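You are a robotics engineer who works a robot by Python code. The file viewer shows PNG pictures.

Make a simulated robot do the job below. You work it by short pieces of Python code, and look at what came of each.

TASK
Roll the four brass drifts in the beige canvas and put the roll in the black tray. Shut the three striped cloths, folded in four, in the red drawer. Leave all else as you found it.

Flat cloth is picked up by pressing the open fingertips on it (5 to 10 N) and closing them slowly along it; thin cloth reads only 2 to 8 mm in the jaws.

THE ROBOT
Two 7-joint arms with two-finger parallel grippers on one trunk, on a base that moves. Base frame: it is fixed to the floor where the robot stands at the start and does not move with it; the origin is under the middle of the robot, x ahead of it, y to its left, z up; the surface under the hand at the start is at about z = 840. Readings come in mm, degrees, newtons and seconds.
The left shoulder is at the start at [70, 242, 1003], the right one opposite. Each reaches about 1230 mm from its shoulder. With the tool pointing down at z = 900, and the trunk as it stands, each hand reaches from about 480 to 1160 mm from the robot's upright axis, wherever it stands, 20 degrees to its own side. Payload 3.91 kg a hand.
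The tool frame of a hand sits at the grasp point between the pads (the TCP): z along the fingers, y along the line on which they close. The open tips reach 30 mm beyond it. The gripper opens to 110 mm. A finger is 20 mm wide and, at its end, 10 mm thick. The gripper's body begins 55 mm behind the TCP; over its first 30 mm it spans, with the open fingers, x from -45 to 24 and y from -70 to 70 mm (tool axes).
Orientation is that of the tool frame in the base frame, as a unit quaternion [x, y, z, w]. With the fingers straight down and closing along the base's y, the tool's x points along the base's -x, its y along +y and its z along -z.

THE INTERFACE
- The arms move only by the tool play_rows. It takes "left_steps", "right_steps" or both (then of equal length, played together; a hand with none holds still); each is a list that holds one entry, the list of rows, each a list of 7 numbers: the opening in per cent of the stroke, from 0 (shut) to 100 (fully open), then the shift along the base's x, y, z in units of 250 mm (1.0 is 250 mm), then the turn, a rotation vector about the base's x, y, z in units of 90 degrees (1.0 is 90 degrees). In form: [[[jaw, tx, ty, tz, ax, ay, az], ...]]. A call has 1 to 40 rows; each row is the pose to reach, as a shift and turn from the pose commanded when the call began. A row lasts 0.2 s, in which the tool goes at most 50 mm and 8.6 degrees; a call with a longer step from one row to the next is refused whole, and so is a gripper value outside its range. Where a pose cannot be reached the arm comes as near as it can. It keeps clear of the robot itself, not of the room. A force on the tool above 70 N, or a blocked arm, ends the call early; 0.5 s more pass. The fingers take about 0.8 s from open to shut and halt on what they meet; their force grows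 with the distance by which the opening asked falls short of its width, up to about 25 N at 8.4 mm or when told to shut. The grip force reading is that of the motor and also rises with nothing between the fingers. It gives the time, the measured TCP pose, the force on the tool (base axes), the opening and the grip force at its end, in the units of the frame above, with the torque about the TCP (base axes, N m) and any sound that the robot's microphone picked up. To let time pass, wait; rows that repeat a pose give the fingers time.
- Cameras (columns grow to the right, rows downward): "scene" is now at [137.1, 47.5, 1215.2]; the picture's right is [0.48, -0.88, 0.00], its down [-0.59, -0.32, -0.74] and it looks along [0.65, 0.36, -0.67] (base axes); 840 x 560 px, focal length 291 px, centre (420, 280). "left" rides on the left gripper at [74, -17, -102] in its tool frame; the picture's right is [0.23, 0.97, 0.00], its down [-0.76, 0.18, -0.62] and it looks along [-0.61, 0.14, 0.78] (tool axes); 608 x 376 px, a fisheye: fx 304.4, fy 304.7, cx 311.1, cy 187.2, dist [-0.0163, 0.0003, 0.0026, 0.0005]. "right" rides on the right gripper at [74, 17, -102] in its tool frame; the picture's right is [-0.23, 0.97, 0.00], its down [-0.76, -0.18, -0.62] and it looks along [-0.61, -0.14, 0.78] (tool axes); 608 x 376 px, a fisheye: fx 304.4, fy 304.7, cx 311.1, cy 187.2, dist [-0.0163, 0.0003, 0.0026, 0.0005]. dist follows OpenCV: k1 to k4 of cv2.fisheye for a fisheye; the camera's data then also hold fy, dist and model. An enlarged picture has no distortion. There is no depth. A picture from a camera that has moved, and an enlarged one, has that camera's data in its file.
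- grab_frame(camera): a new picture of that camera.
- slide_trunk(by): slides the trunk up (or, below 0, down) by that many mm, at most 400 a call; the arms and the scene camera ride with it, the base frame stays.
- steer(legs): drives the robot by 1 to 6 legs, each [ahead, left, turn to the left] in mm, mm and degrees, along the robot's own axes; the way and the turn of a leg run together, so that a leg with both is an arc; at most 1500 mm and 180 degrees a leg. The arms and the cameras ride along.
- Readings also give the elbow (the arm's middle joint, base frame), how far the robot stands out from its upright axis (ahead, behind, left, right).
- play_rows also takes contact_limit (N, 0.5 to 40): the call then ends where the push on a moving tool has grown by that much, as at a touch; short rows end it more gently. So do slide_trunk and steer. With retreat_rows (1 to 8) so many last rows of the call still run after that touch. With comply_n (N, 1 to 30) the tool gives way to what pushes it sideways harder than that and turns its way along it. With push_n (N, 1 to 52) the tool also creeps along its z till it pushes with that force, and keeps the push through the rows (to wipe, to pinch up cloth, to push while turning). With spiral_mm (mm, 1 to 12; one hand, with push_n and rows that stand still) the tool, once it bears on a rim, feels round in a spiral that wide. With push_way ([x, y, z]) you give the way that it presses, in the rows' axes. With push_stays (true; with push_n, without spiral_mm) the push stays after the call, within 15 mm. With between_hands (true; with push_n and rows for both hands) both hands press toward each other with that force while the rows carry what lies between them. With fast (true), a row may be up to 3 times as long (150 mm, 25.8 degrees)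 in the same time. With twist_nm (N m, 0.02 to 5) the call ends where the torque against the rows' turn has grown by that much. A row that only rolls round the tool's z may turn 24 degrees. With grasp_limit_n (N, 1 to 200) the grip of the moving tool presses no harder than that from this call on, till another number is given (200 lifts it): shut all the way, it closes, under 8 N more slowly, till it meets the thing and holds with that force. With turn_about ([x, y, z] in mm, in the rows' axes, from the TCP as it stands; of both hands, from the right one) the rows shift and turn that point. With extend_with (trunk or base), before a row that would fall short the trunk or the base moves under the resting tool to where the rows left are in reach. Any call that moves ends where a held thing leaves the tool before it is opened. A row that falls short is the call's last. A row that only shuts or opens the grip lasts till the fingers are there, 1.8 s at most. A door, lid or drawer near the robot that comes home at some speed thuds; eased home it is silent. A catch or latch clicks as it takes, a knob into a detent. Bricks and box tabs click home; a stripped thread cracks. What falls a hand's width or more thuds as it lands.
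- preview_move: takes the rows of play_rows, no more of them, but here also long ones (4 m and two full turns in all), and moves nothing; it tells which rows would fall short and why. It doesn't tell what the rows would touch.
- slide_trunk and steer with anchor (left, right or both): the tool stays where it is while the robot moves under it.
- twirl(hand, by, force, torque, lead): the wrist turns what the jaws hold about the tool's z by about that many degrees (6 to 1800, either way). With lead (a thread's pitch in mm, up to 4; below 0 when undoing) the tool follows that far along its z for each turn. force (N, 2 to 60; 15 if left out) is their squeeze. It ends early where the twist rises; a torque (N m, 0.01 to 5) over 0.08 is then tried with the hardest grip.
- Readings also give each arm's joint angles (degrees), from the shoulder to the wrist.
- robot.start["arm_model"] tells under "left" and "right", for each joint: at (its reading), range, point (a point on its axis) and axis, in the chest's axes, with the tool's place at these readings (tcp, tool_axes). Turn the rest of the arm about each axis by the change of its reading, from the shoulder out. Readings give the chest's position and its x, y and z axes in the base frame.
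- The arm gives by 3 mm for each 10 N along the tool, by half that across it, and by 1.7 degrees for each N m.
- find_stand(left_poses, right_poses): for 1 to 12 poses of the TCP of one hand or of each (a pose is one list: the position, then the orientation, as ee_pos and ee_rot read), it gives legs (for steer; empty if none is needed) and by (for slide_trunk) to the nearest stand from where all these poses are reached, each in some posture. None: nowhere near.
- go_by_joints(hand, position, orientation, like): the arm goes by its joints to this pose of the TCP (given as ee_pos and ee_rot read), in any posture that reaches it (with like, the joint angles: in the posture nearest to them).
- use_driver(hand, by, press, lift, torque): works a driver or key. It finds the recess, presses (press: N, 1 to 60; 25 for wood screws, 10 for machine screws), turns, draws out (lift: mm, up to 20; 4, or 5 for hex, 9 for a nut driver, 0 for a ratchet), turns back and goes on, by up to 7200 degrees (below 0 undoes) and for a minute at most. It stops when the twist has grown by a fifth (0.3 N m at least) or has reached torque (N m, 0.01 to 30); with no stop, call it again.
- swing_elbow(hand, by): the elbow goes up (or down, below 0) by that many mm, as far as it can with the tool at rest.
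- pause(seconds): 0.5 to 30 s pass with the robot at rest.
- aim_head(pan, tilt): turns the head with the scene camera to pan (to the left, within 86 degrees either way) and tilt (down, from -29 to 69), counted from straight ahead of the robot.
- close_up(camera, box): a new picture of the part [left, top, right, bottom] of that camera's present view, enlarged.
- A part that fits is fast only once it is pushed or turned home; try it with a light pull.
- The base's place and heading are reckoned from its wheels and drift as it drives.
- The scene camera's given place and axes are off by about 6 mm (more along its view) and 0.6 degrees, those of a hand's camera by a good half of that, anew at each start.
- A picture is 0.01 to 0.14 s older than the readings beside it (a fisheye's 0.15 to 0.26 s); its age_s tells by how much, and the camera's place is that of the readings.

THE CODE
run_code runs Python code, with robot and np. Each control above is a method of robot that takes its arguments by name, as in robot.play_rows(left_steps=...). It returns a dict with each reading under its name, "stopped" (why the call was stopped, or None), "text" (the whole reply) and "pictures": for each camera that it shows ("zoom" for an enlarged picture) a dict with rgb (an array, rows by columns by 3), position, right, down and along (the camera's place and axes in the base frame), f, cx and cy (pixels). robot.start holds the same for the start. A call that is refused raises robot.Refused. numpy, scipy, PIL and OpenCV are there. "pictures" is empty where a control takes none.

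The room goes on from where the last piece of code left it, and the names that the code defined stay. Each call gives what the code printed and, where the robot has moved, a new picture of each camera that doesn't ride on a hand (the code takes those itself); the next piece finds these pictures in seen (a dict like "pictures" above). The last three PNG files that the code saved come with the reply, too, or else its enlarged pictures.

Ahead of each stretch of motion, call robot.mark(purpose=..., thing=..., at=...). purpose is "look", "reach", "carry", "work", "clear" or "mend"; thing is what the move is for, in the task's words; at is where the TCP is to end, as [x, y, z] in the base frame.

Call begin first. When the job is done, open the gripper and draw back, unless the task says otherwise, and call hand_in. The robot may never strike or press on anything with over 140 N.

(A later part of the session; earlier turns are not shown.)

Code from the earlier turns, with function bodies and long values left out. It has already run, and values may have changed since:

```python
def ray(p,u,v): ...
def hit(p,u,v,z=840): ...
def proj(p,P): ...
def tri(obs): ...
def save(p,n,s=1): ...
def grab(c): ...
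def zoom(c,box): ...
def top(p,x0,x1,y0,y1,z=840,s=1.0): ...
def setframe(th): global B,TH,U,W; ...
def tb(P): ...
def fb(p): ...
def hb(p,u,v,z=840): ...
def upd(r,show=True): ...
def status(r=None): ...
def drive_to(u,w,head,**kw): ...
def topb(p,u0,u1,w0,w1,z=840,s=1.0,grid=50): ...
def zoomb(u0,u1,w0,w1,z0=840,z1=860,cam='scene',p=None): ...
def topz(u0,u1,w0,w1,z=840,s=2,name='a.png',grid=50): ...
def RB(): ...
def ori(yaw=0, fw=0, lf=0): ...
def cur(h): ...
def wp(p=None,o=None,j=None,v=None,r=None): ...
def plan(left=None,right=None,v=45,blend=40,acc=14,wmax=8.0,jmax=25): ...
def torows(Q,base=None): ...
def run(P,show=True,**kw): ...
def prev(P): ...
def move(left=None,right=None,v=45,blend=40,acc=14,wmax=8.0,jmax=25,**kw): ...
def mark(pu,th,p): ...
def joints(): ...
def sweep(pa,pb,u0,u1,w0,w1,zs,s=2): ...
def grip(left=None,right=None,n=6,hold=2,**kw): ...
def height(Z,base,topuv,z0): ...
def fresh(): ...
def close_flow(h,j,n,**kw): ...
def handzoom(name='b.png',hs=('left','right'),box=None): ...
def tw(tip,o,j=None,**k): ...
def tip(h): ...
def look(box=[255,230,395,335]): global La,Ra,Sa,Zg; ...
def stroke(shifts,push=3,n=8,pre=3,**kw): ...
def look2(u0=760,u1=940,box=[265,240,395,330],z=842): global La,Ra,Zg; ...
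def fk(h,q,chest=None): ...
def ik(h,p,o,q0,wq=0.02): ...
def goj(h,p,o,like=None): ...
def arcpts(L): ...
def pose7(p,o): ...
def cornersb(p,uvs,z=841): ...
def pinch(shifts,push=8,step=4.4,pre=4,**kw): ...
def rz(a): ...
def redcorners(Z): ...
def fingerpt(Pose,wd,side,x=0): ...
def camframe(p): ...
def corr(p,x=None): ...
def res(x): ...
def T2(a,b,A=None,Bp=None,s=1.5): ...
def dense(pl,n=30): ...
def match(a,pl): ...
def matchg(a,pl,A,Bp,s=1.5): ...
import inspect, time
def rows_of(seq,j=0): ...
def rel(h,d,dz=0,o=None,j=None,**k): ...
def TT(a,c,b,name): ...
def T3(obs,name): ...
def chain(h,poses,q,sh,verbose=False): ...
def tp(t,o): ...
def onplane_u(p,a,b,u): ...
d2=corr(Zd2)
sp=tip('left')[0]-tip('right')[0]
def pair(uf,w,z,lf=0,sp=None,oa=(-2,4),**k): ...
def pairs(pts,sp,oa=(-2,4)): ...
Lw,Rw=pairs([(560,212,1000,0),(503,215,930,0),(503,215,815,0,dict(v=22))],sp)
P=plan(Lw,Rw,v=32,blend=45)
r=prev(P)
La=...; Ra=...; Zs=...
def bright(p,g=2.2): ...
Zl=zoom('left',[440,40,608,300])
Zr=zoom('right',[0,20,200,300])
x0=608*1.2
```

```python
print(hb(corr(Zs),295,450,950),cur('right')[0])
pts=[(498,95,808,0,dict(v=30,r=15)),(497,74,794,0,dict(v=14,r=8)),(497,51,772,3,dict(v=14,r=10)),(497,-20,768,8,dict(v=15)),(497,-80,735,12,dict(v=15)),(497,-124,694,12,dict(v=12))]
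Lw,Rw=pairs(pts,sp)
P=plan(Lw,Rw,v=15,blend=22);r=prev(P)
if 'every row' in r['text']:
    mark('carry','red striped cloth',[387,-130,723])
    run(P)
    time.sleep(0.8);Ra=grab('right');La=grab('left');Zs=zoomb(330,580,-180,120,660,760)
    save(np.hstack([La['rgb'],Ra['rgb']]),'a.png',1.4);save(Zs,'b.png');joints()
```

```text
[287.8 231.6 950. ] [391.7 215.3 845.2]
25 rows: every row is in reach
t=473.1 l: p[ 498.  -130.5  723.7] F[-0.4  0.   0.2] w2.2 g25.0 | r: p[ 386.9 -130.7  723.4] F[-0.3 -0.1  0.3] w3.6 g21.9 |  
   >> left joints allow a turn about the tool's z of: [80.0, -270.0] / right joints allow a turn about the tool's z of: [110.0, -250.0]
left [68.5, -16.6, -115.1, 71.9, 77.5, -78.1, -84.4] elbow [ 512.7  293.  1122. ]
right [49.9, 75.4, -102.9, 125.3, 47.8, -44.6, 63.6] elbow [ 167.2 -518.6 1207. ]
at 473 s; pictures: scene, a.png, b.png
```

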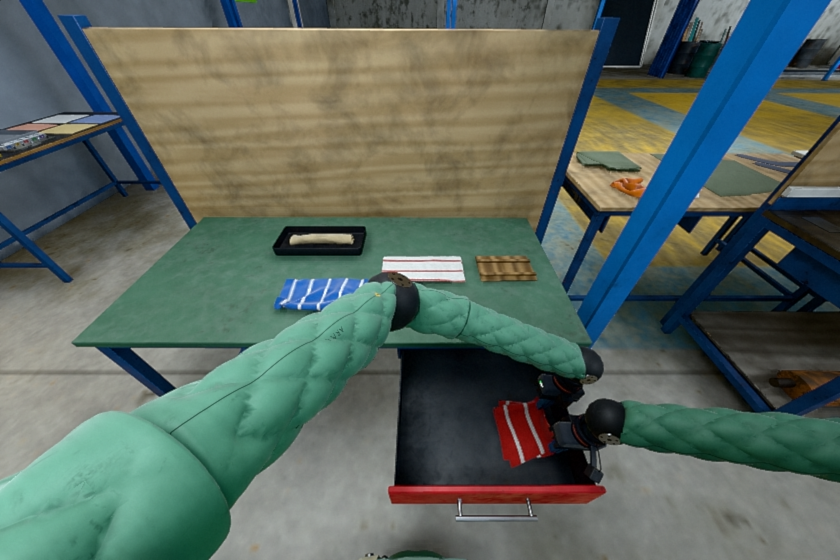

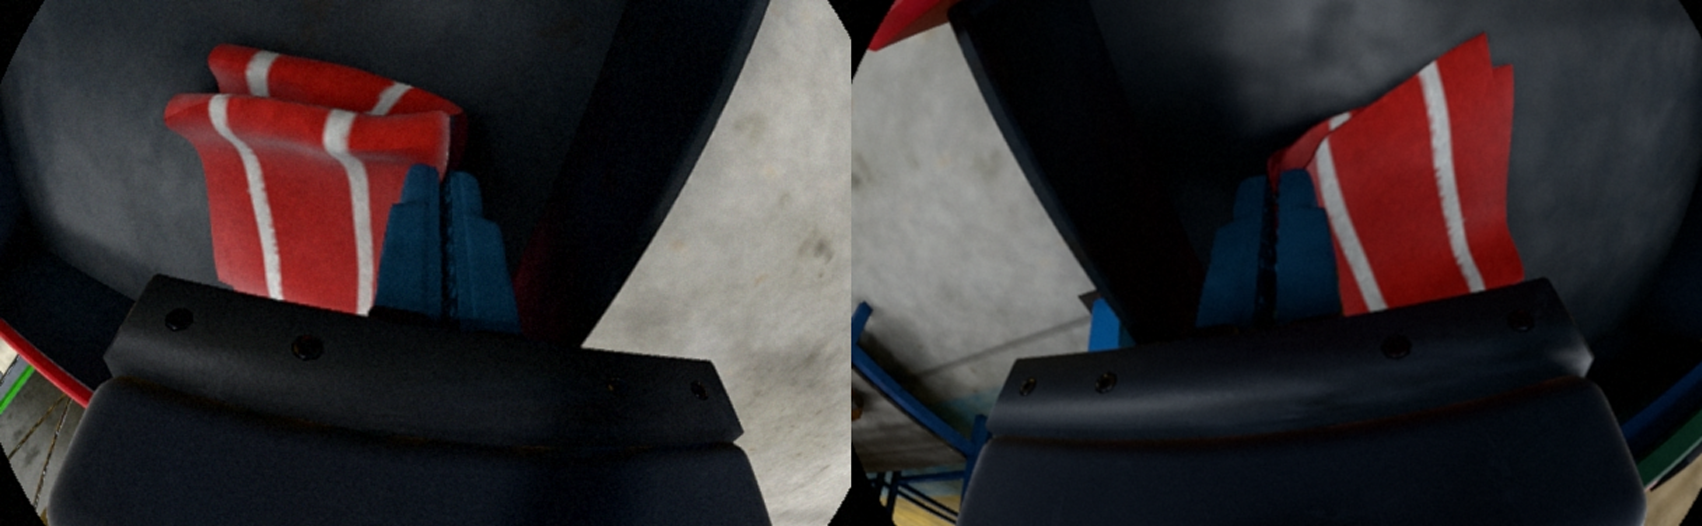

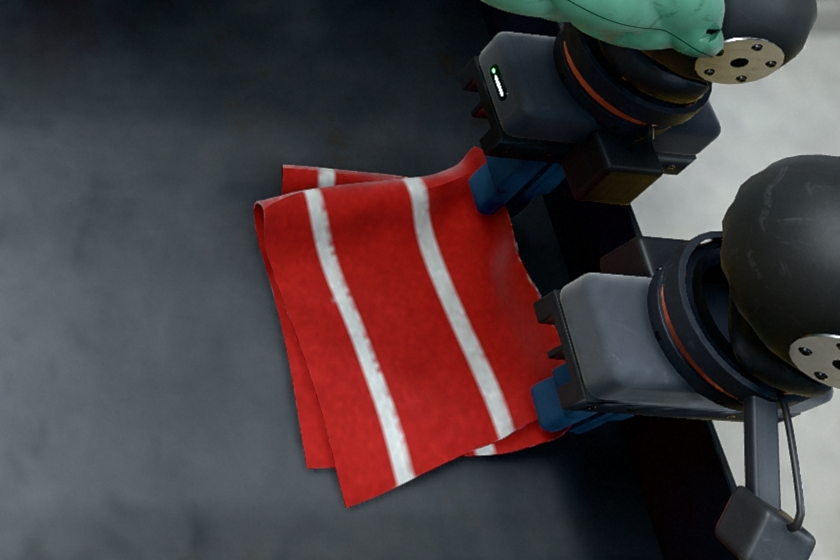

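```python
mark('clear','red striped cloth',[387,-140,780])
move(left=[wp(cur('left')[0]+[0,-3,1],None,20,r=0)],right=[wp(cur('right')[0]+[0,-3,1],None,20,r=0)],v=6,jmax=10)
Lw=[rel('left',55,j=22,v=20,r=15),tw([497,-110,850],ori(-180,-2,4),30,v=35),tw([640,20,935],ori(-180,-2),36),tw([950,195,925],ori(-180,-2),40),tw([1003,211,885],ori(-180,-3),40,v=25)]
Rw=[rel('right',55,j=22),tw([386,-110,850],ori(0,4,4),30),tw([525,20,935],ori(0,4),36),tw([842,195,925],ori(0,5),40),tw([903,211,885],ori(0,5),40)]
P=plan(Lw,Rw,v=45,blend=45);r=prev(P)
if 'every row' in r['text']:
    mark('reach','white striped cloth',[900,211,915])
    run(P)
    time.sleep(0.5);Ra=grab('right');La=grab('left')
    save(np.hstack([La['rgb'],Ra['rgb']]),'a.png',1.4)
    save(np.vstack([topb(La,950,1050,40,390,843,3,25),topb(Ra,850,950,40,390,843,3,25)]),'b.png')
    Zs=zoomb(330,580,-180,120,660,700);save(Zs,'c.png')
```

```text
t=475.6 l: p[ 498.6 -133.3  724.3] F[-0.3  0.   0.3] w18.3 g0.1 | r: p[ 386.7 -134.   724.2] F[-0.5 -0.4  0.3] w18.8 g0.0 |  
   >> left joints allow a turn about the tool's z of: [80.0, -270.0] / right joints allow a turn about the tool's z of: [110.0, -250.0]
23 rows: left hand would fall short: row 23 (row 23: the arm would meet the other arm; short by 4.0 mm and 0.0 degrees; another posture of the arm reaches the last pose; with extend_with the robot looks for a place from which the rows are in reach)
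right hand would fall short: row 22, 23 (row 22: the arm would meet the other arm; short by 19.0 mm and 0.0 degrees; another posture of the arm reaches the last pose; with extend_with the robot looks for a place from which the rows are in reach)
at 476 s; pictures: scene
```

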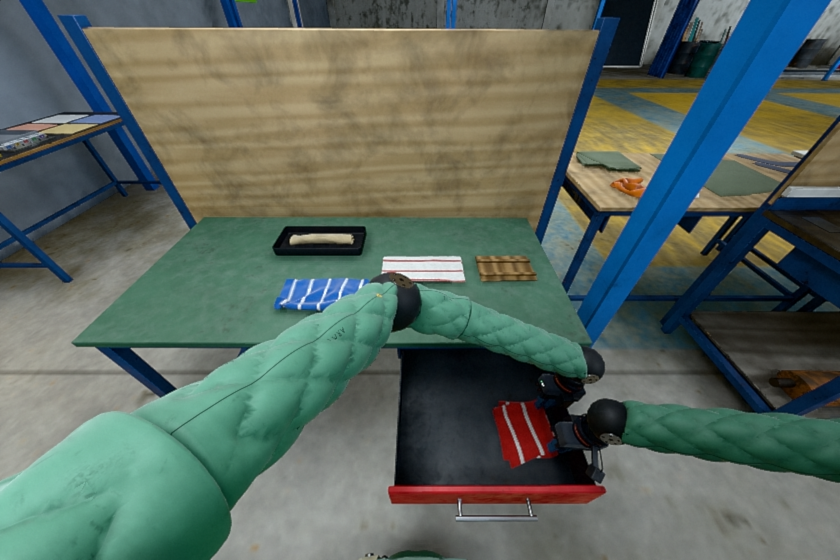

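```python
def toW(fn,ff,un=908,uf=1003):
    Lw=[rel('left',55,j=22,v=20,r=15),tw([497,-110,850],ori(-180,-2,4),30,v=35),tw([640,20,935],ori(-180,-2),36),tw([950,195,925],ori(-180,-2),40),tw([1003,211,885],ori(-180,-3),40,v=25)]
    Rw=[rel('right',55,j=22),tw([386,-110,850],ori(0,4,4),30),tw([525,20,935],ori(0,8),36),tw([842,195,925],ori(0,fn),40),tw([un,211,885],ori(0,fn),40)]
    return Lw,Rw
for fn in (10,14,18):
    Lw,Rw=toW(fn,-3)
    print(fn);prev(plan(Lw,Rw,v=45,blend=45))
    prev(plan(Lw+[tw([1003,211,842],ori(-180,-3)),tw([1030,211,846],ori(-180,-13)),tw([1008,211,843],ori(-180,-13)),tw([990,211,1000],ori(-180,-4))],
              Rw+[tw([908,211,842],ori(0,fn)),tw([908,211,866],ori(0,fn+15)),wp(),tw([890,211,1000],ori(0,fn))],v=45,blend=5))
```

```text
10
23 rows: every row is in reach
32 rows: left hand would fall short: row 24, 25, 26, 27, 28 (row 24: the arm would meet the other arm; short by 4.0 mm and 0.0 degrees; another posture of the arm reaches the last pose; with extend_with the robot looks for a place from which the rows are in reach)
14
23 rows: every row is in reach
32 rows: left hand would fall short: row 25, 26, 27, 28 (row 25: the arm is stretched; short by 12.0 mm and 2.0 degrees; another posture of the arm reaches the last pose; with extend_with the robot looks for a place from which the rows are in reach)
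18
23 rows: every row is in reach
32 rows: left hand would fall short: row 25, 26, 27, 28 (row 25: the arm is stretched; short by 11.0 mm and 2.0 degrees; another posture of the arm reaches the last pose; with extend_with the robot looks for a place from which the rows are in reach)
at 476 s; pictures: scene
```

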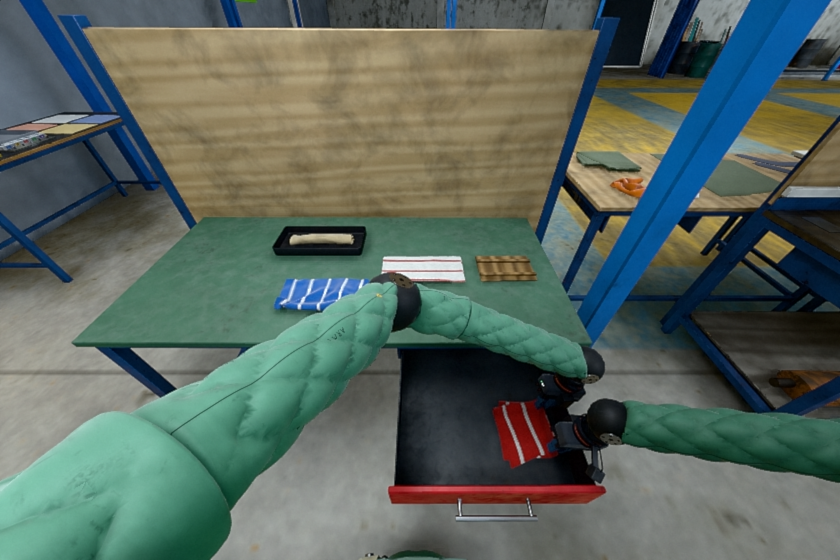

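```python
Lw,Rw=toW(14,-3)
P=plan(Lw,Rw,v=45,blend=45)
mark('reach','white striped cloth',[900,211,915])
run(P)
time.sleep(0.5);Ra=grab('right');La=grab('left')
save(np.hstack([La['rgb'],Ra['rgb']]),'a.png',1.4)
save(np.vstack([topb(La,950,1050,40,390,843,3,25),topb(Ra,850,950,40,390,843,3,25)]),'b.png')
Zs=zoomb(330,580,-180,120,660,700);save(Zs,'c.png')
```

```text
t=480.7 l: p[1003.8  211.7  914.7] F[-0.1 -0.4  0. ] w40.2 g0.0 | r: p[900.6 212.2 914. ] F[-0.1 -0.3  0.3] w40.7 g0.0 |  
   >> left joints allow a turn about the tool's z of: [20.0, -320.0] / right joints allow a turn about the tool's z of: [160.0, -230.0]
at 481 s; pictures: scene, a.png, b.png, c.png
```

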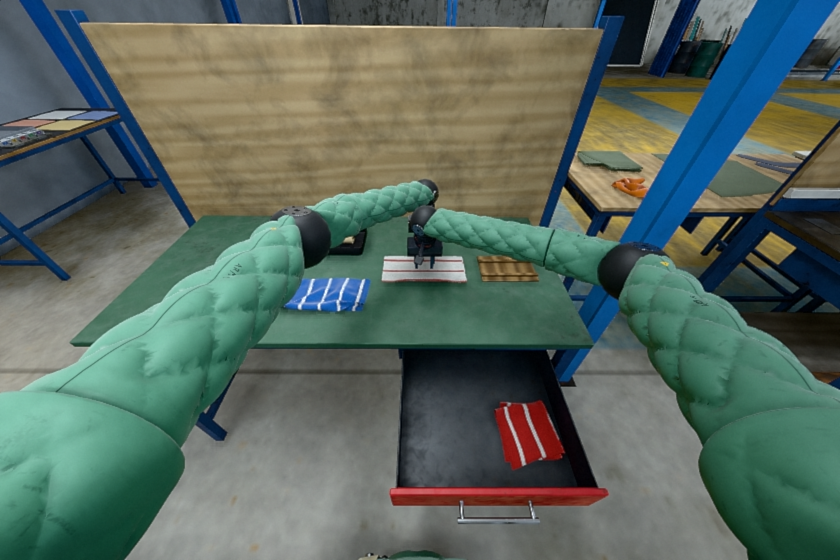

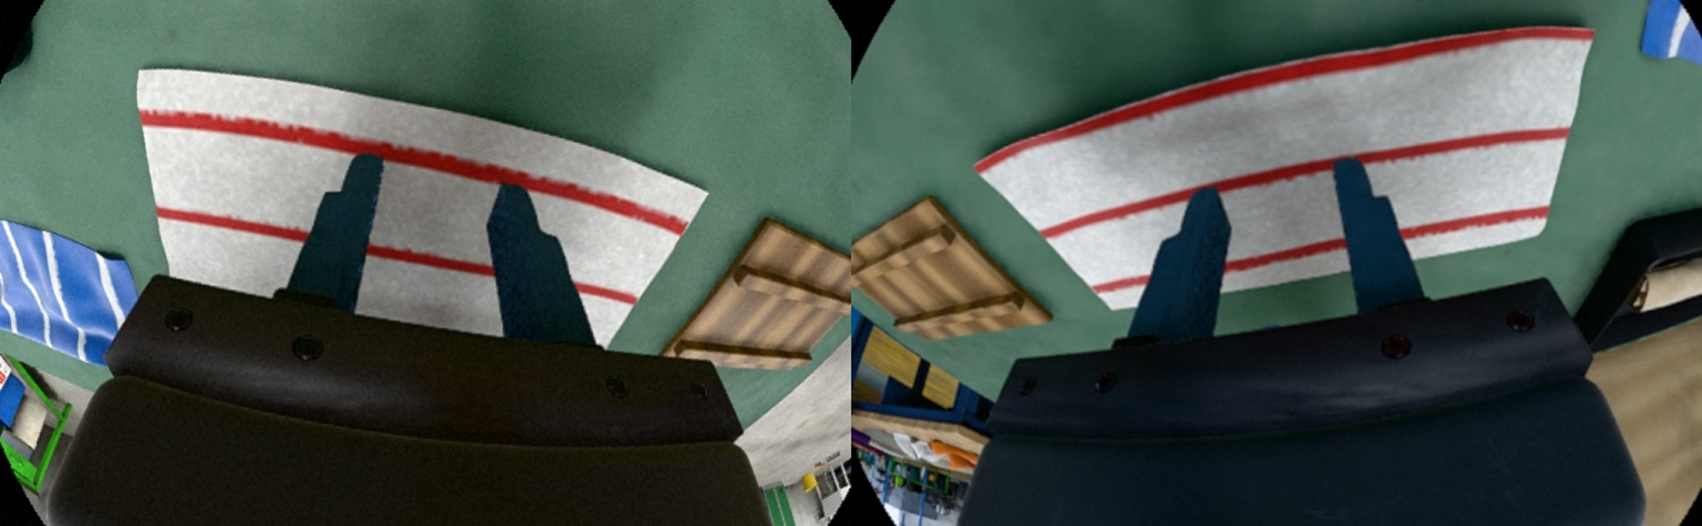

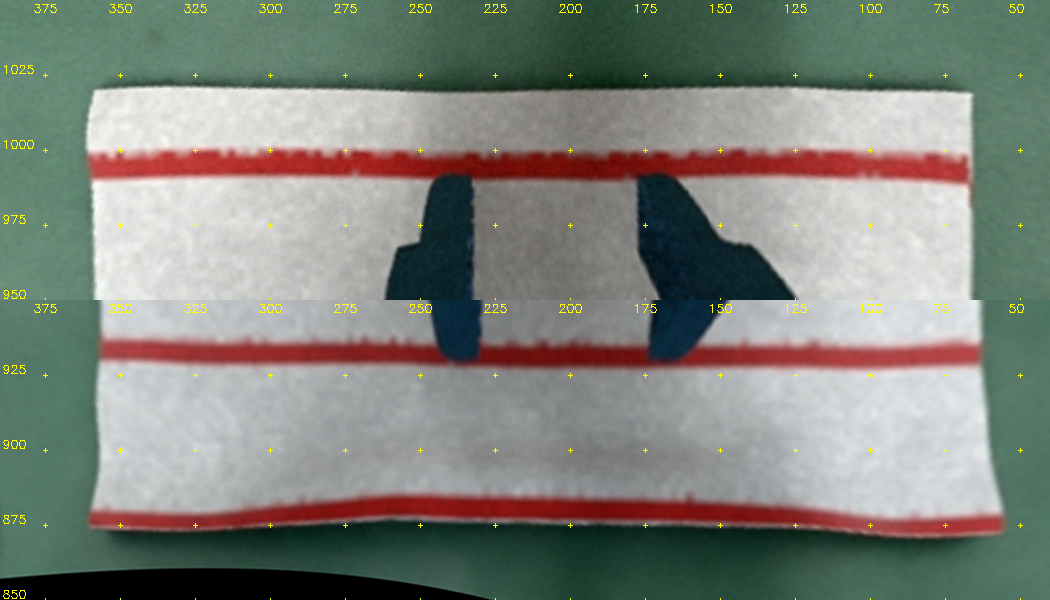

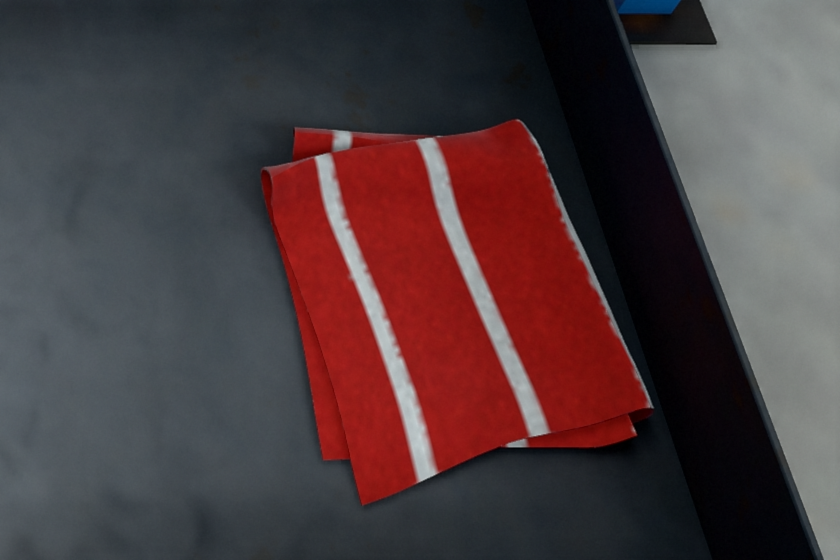

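```python
mark('reach','white striped cloth',[901,212.5,875])
move(left=[tw([1001,212.5,845],ori(-180,-3),37)],right=[tw([908,212.5,847],ori(0,14),37)],v=14)
mark('work','white striped cloth',[901,212.5,873])
pinch({'left':[0,0,0],'right':[0,0,0]},push=8)
fresh();handzoom('a.png');Ra=grab('right');La=grab('left')
save(np.hstack([La['rgb'],Ra['rgb']]),'b.png',1.4);print(tip('left'),tip('right'))
```

```text
t=482.3 l: p[1003.7  211.9  875.2] F[-0.1 -0.4 -0.3] w37.2 g0.1 | r: p[900.8 211.5 875.5] F[-0.3 -0.3  0.4] w36.7 g0.0 |  
   >> left joints allow a turn about the tool's z of: [20.0, -320.0] / right joints allow a turn about the tool's z of: [160.0, -230.0]
t=486.5 l: p[1003.   211.3  871.6] F[-3.   0.   8.3] w2.5 g21.9 | r: p[902.8 212.7 873.6] F[-0.6 -1.1  8. ] w4.1 g23.8 |  
   >> left joints allow a turn about the tool's z of: [20.0, -320.0] / right joints allow a turn about the tool's z of: [160.0, -230.0]
[1001.3  211.4  841.6] [910.1 212.6 844.5]
at 487 s; pictures: scene, a.png, b.png
```

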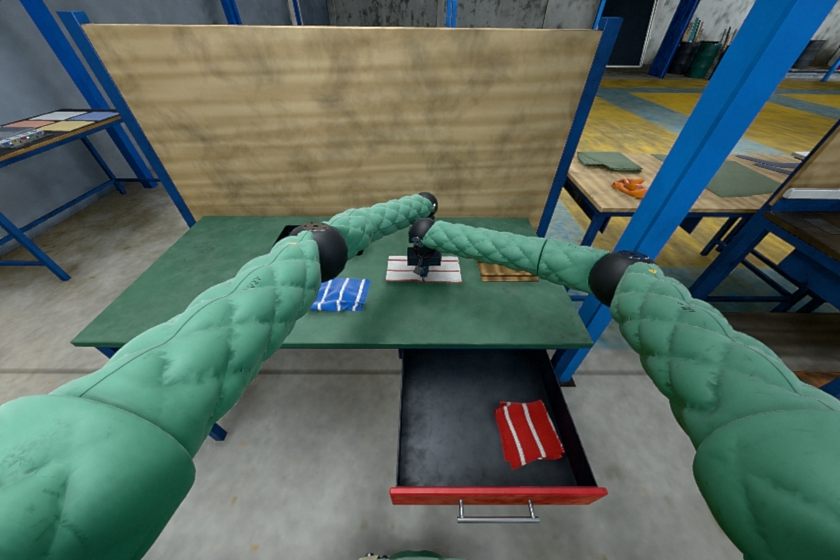

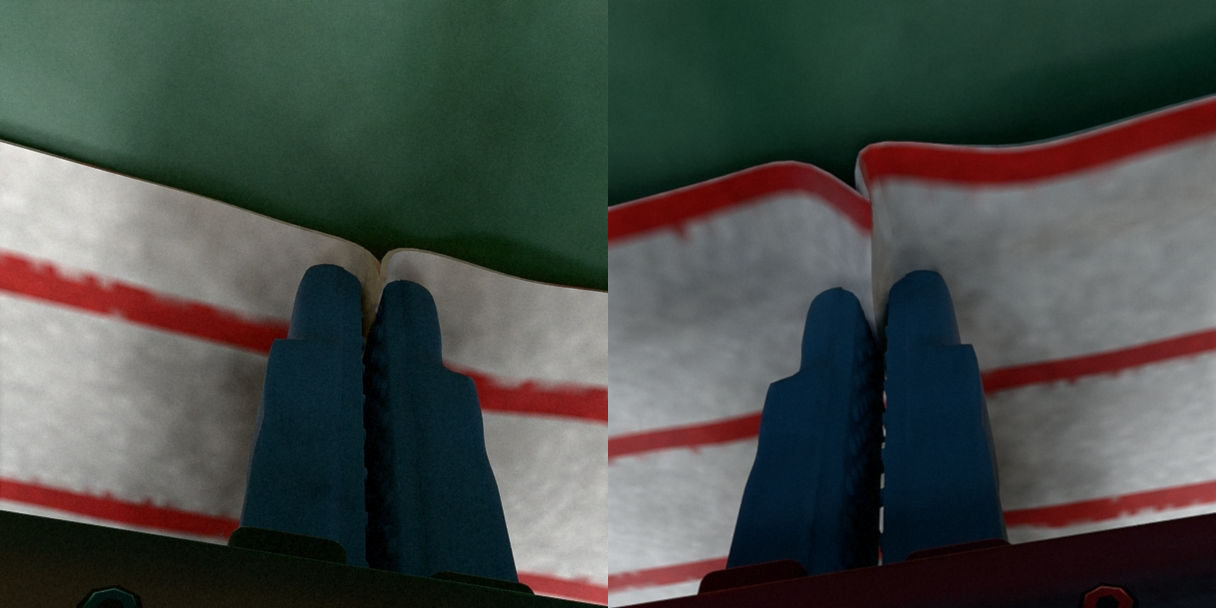

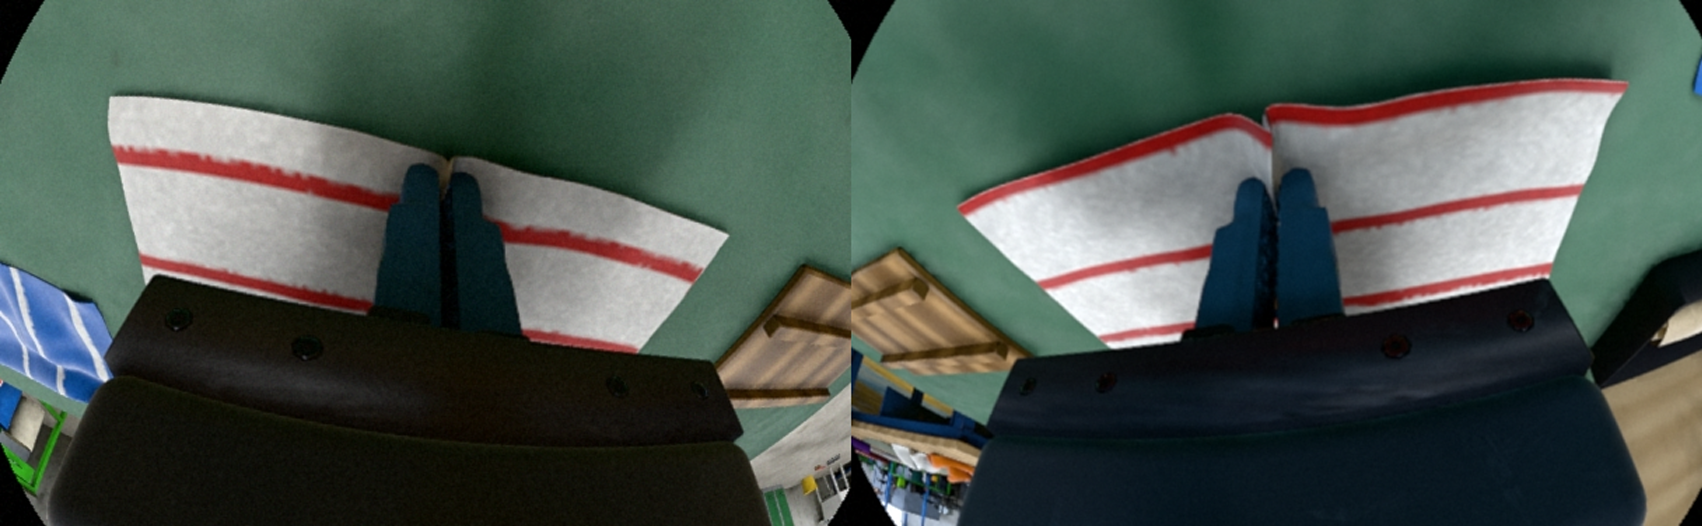

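```python
tl=tip('left');tr=tip('right')
mark('work','white striped cloth',[795,212,905])
move(left=[tw([tl[0]-12,212,858],ori(-180,-3),r=10),tw([tl[0]-110,212,878],ori(-180,-3))],right=[tw([tr[0]-12,212.5,860],ori(0,14)),tw([tr[0]-110,212.5,880],ori(0,12))],v=18)
time.sleep(0.6);handzoom('a.png');Ra=grab('right');La=grab('left')
save(np.hstack([La['rgb'],Ra['rgb']]),'b.png',1.4);print(tip('left'),tip('right'))
Zs=zoomb(740,940,60,360,840,900);save(Zs,'c.png')
```

```text
t=488.5 l: p[892.7 212.2 905.4] F[-0.5 -0.5 -0.3] w2.5 g22.5 | r: p[792.9 211.9 905.8] F[ 0.1 -0.3  0. ] w4.1 g23.9 |  
   >> left joints allow a turn about the tool's z of: [40.0, -300.0] / right joints allow a turn about the tool's z of: [160.0, -180.0]
[891.2 212.1 875.4] [799.2 212.1 876.5]
at 489 s; pictures: scene, a.png, b.png, c.png
```

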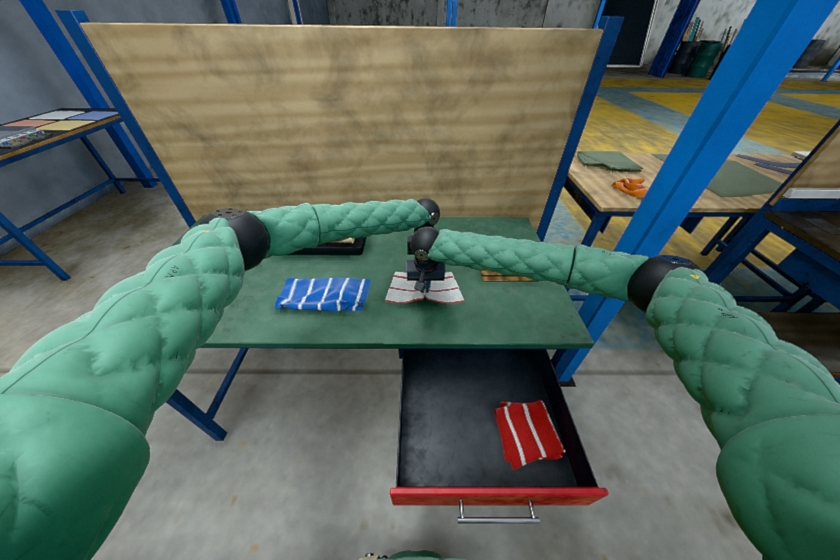

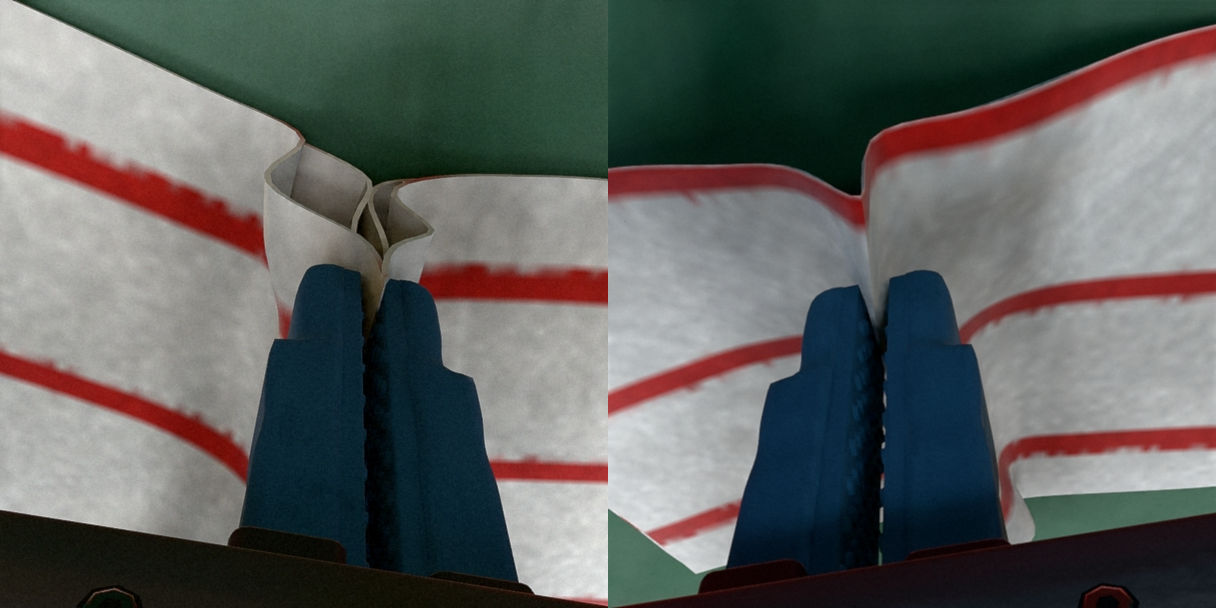

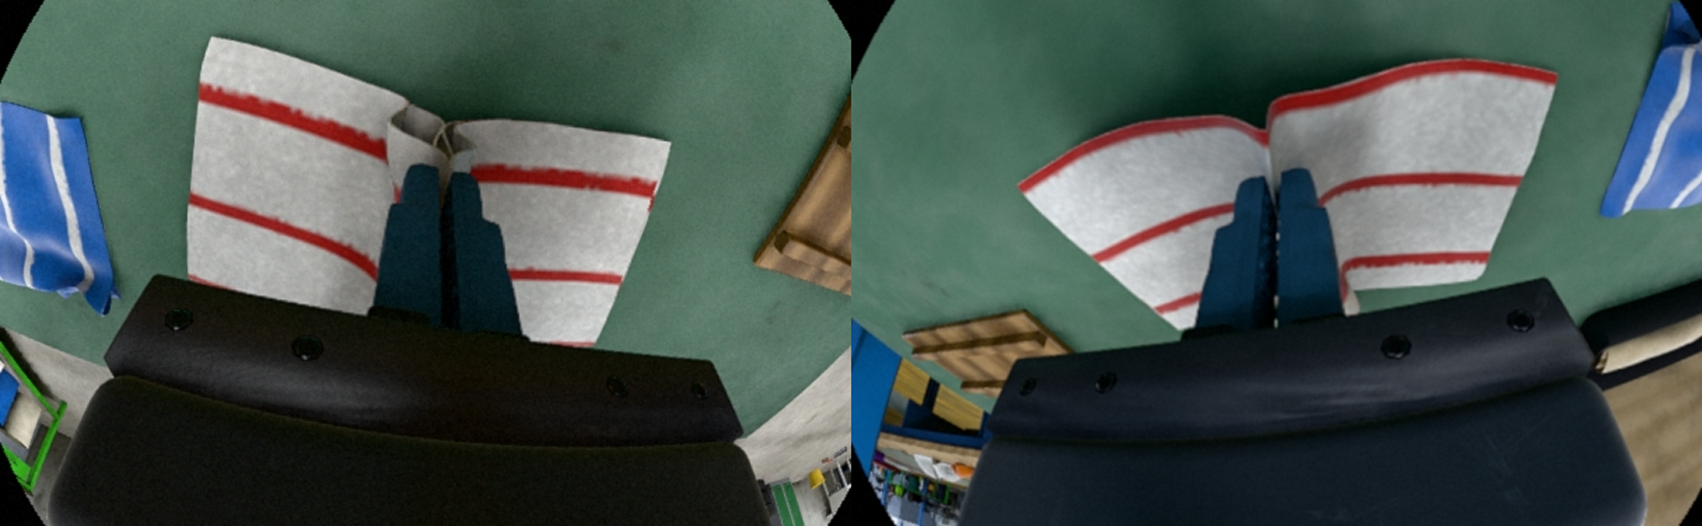

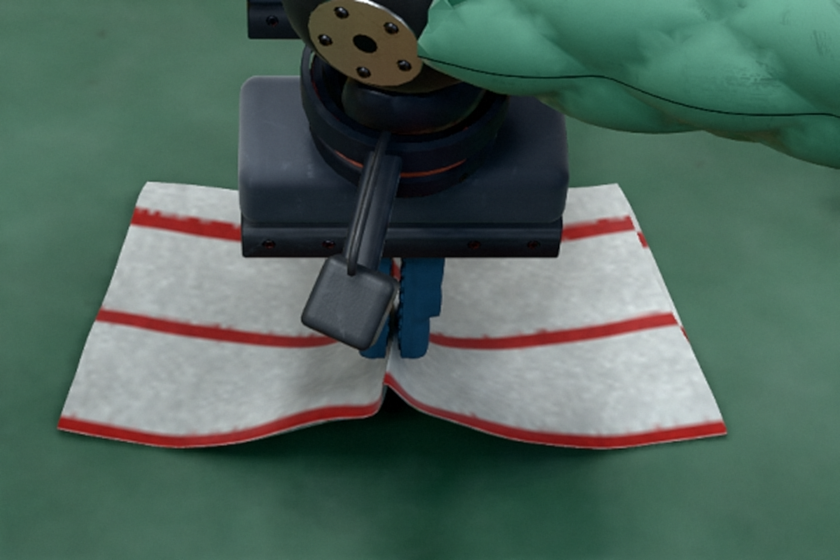

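```python
Zl=zoom('left',[275,65,360,140]);save(Zl,'a.png',1.4)
Z0=zoom('left',[190,50,400,230])
for q in[(370,183),(358,225),(386,250),(380,275),(300,143),(266,180),(432,235)]:
    print(q,onplane_u(Z0,*q,908),onplane_u(Z0,*q,904))
print(hb(La,215/1.4,38/1.4,843),hb(La,380/1.4,90/1.4,843))
```

```text
(370, 183) [908.  212.2 846.1] [904.  211.1 836.1]
(358, 225) [908.  214.6 866.8] [904.  213.7 858.2]
(386, 250) [908.  209.4 874.4] [904.  208.2 866.3]
(380, 275) [908.  210.7 884.1] [904.  209.5 876.6]
(300, 143) [908.  227.7 833.1] [904.  227.7 822.3]
(266, 180) [908. 233. 856.] [904.  233.3 846.7]
(432, 235) [908.  200.  864.1] [904.  198.2 855.3]
[929.  310.4 843. ] [915.3 239.3 843. ]
at 489 s; pictures: a.png
```

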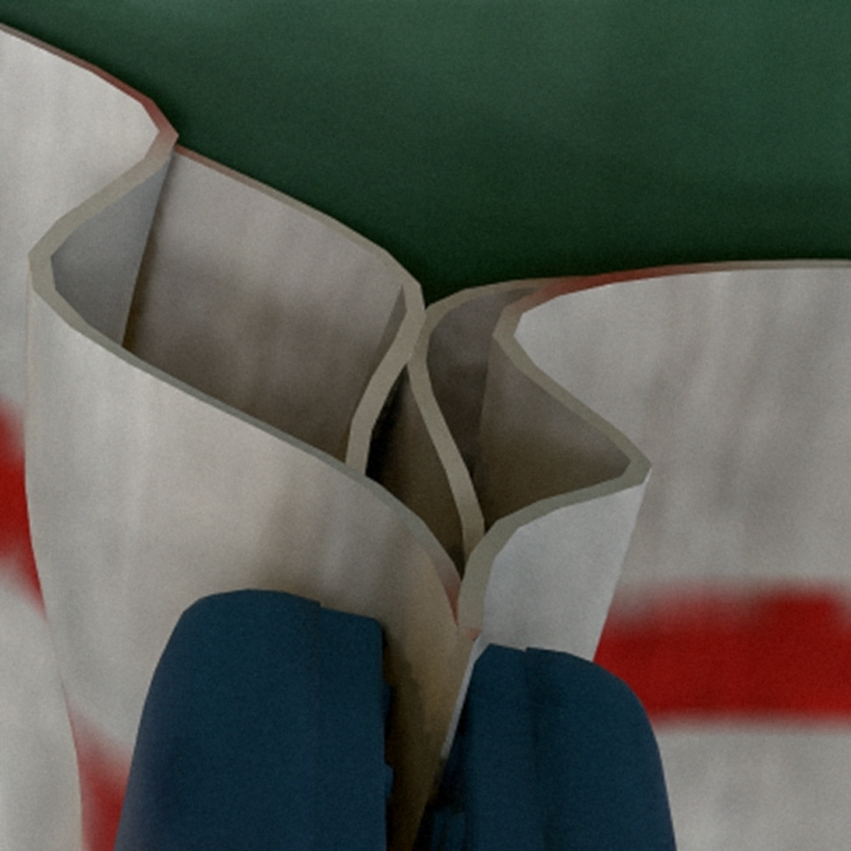

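```python
mark('mend','white striped cloth',[893,214,888])
move(left=[wp(None,None,40,r=0)],jmax=18)
move(left=[tw([891,213.5,857],ori(-180,-3),40)],v=10)
fresh();Zl=zoom('left',[245,55,385,170]);save(Zl,'a.png',1.4)
```

```text
t=491.7 l: p[892.4 212.5 904.6] F[-0.6 -0.4  0. ] w41.2 g0.1 | r: p[793.1 211.9 905.8] F[ 0.1 -0.1  0.2] w4.1 g24.1 |  
   >> left joints allow a turn about the tool's z of: [40.0, -300.0]
t=492.8 l: p[892.8 213.8 887.1] F[-0.4 -0.4  0. ] w41.2 g0.0 | r: p[793.1 211.9 905.8] F[ 0.1 -0.3  0.1] w4.1 g23.0 |  
   >> left joints allow a turn about the tool's z of: [40.0, -300.0]
at 493 s; pictures: scene, a.png
```

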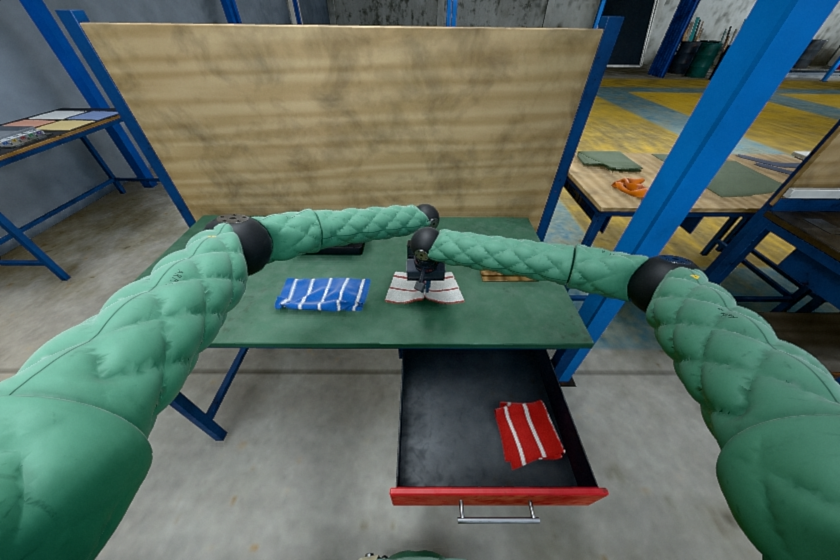

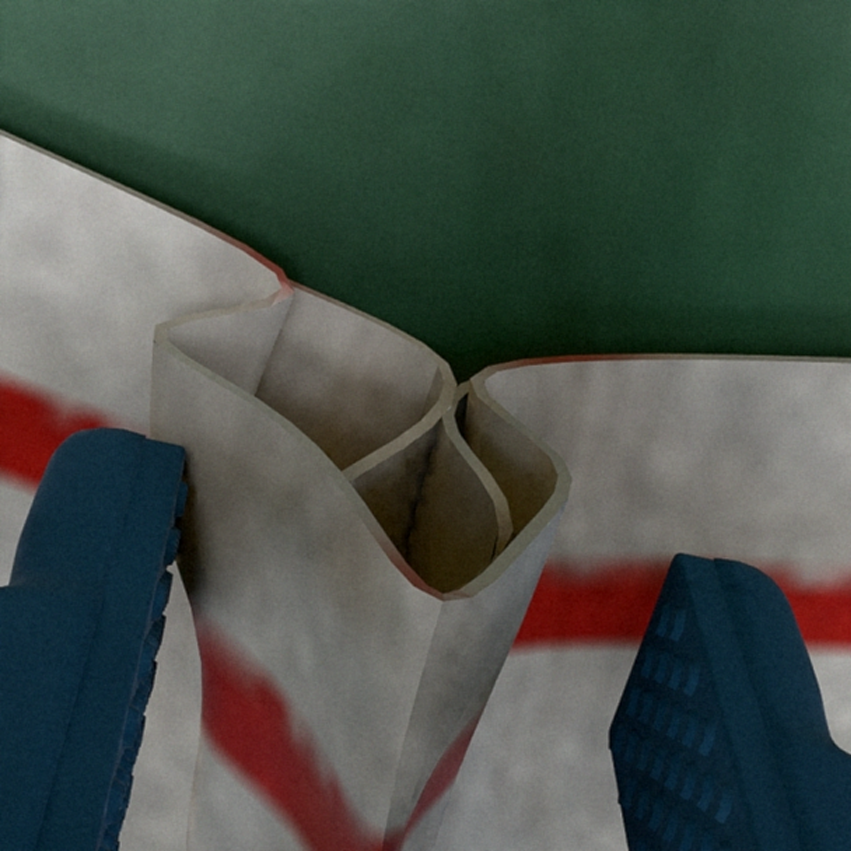

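```python
move(left=[tw([892,213.5,852],ori(-180,-3),30,r=0),wp(None,None,0)],v=6,jmax=12)
fresh();Zl=zoom('left',[245,55,385,170]);save(Zl,'a.png',1.4)
```

```text
t=495.3 l: p[893.7 213.4 882. ] F[-0.8 -0.1  0.2] w12.9 g21.9 | r: p[793.2 211.9 905.7] F[-0.  -0.3  0. ] w4.1 g24.2 |  
   >> left joints allow a turn about the tool's z of: [40.0, -300.0]
at 495 s; pictures: scene, a.png
```

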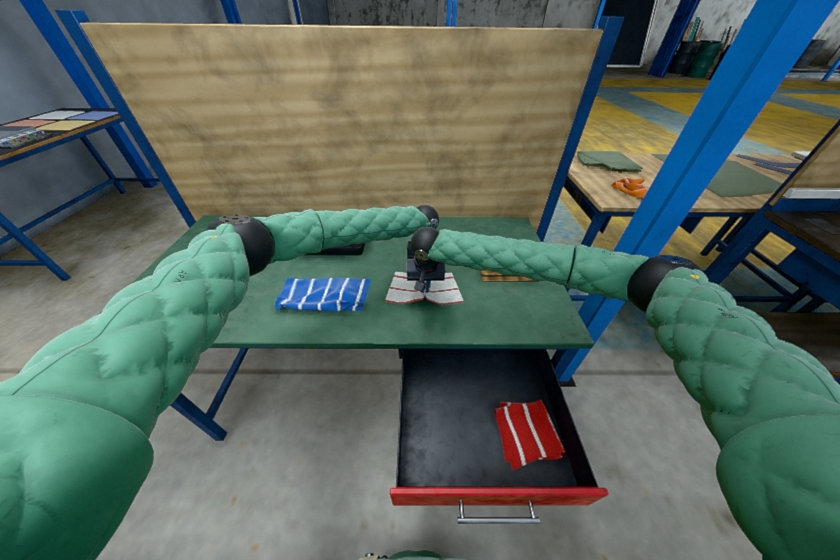

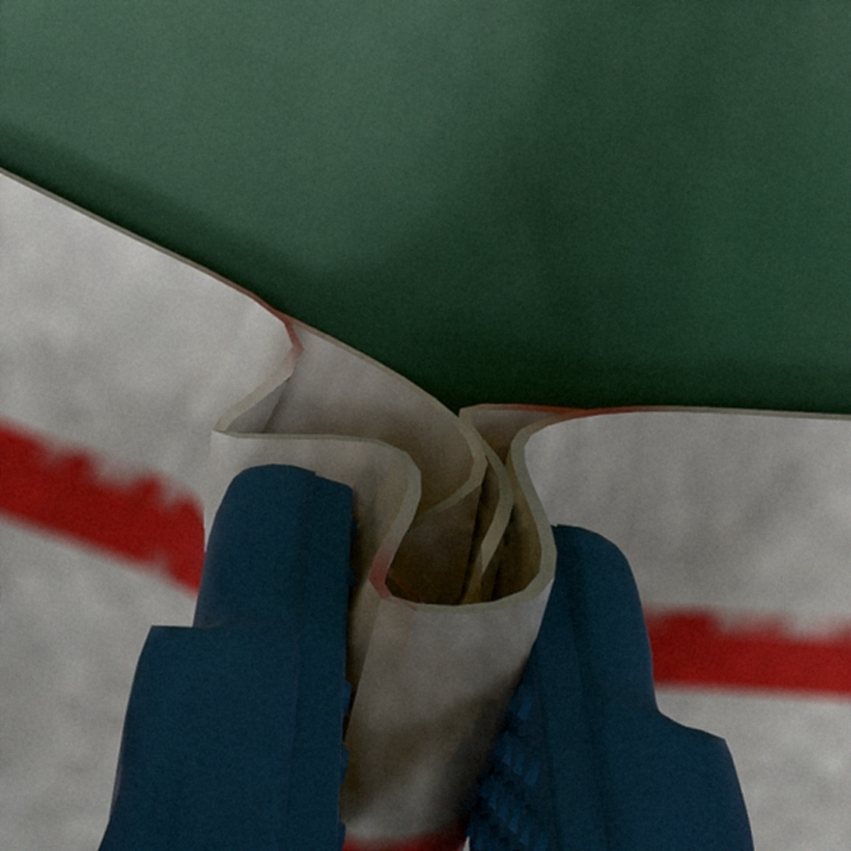

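```python
tl=tip('left');tr=tip('right')
mark('work','white striped cloth',[790,212,945])
move(left=[tw([tl[0]-1,213,tl[2]+48],ori(-180,-3))],right=[tw([tr[0],212,tr[2]+38],ori(0,9))],v=14)
time.sleep(0.6);Zl=zoom('left',[235,35,395,170]);save(Zl,'a.png',1.4)
Ra=grab('right');La=grab('left');save(np.hstack([La['rgb'],Ra['rgb']]),'b.png',1.4)
```

```text
t=496.8 l: p[891.9 212.5 929.8] F[-0.2 -0.2  0.1] w12.9 g22.2 | r: p[795.2 211.9 943.8] F[-0.3 -0.2  0.1] w4.1 g23.9 |  
   >> left joints allow a turn about the tool's z of: [40.0, -300.0] / right joints allow a turn about the tool's z of: [140.0, -170.0]
at 497 s; pictures: scene, a.png, b.png
```

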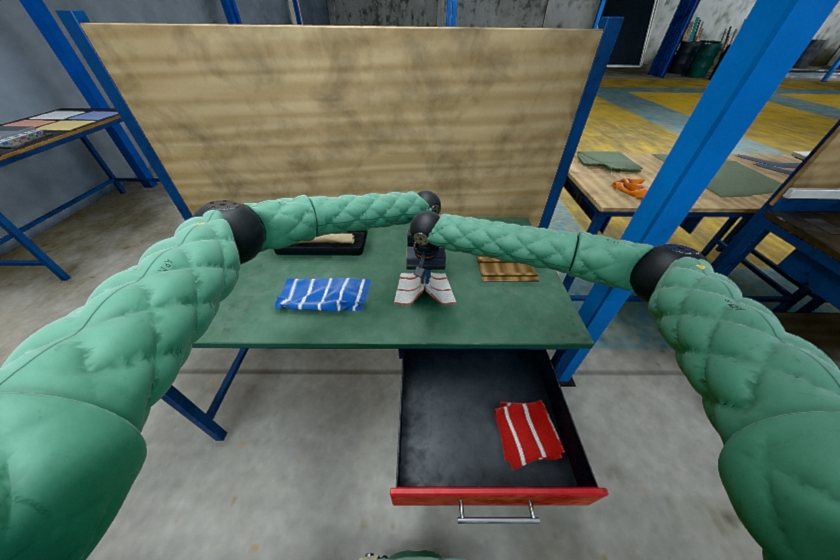

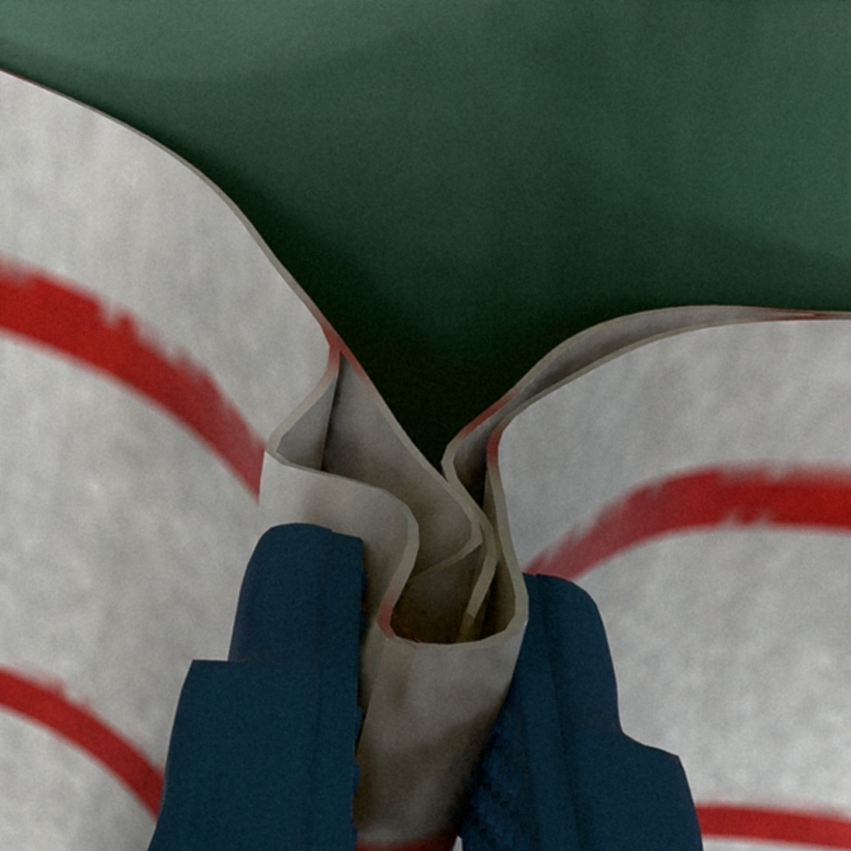

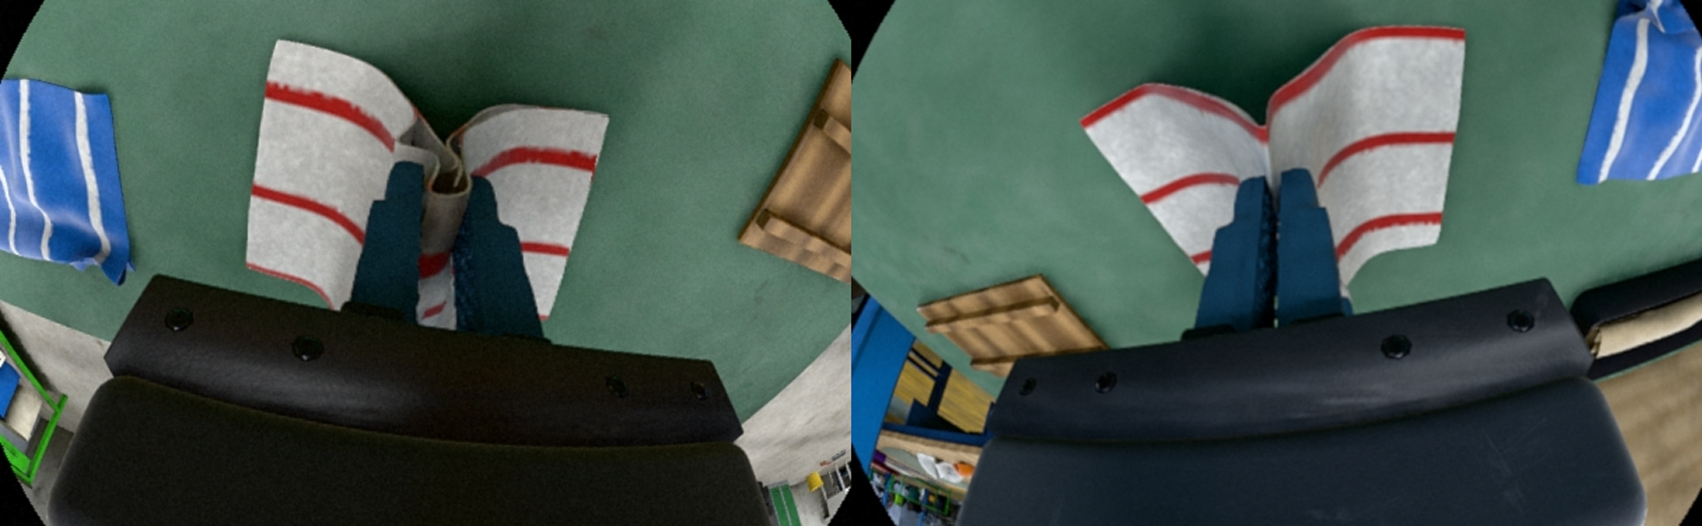

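```python
tl=tip('left');tr=tip('right');sp=tl[0]-tr[0];print(sp)
mark('work','white striped cloth',[740,200,1030])
P=plan(left=[tw([tl[0],212,960],ori(-180,-3)),tw([tl[0]-45,205,992],ori(-180,-3))],right=[tw([tr[0],212,972],ori(0,8)),tw([tr[0]-45,205,1002],ori(0,6))],v=20,blend=25);r=prev(P)
if 'every row' in r['text']:
    run(P)
    time.sleep(0.8);Ra=grab('right');La=grab('left');Zs=zoomb(700,880,110,300,840,1030)
    save(np.hstack([La['rgb'],Ra['rgb']]),'a.png',1.4);save(Zs,'b.png')
```

```text
90.38986984346843
8 rows: every row is in reach
t=498.8 l: p[ 847.7  205.5 1022.3] F[-0.6 -0.4 -0.2] w12.9 g22.5 | r: p[ 752.2  205.  1031.9] F[-0.2 -0.2  0.1] w4.1 g24.1 |  
   >> left joints allow a turn about the tool's z of: [50.0, -290.0] / right joints allow a turn about the tool's z of: [110.0, -160.0]
at 500 s; pictures: scene, a.png, b.png
```

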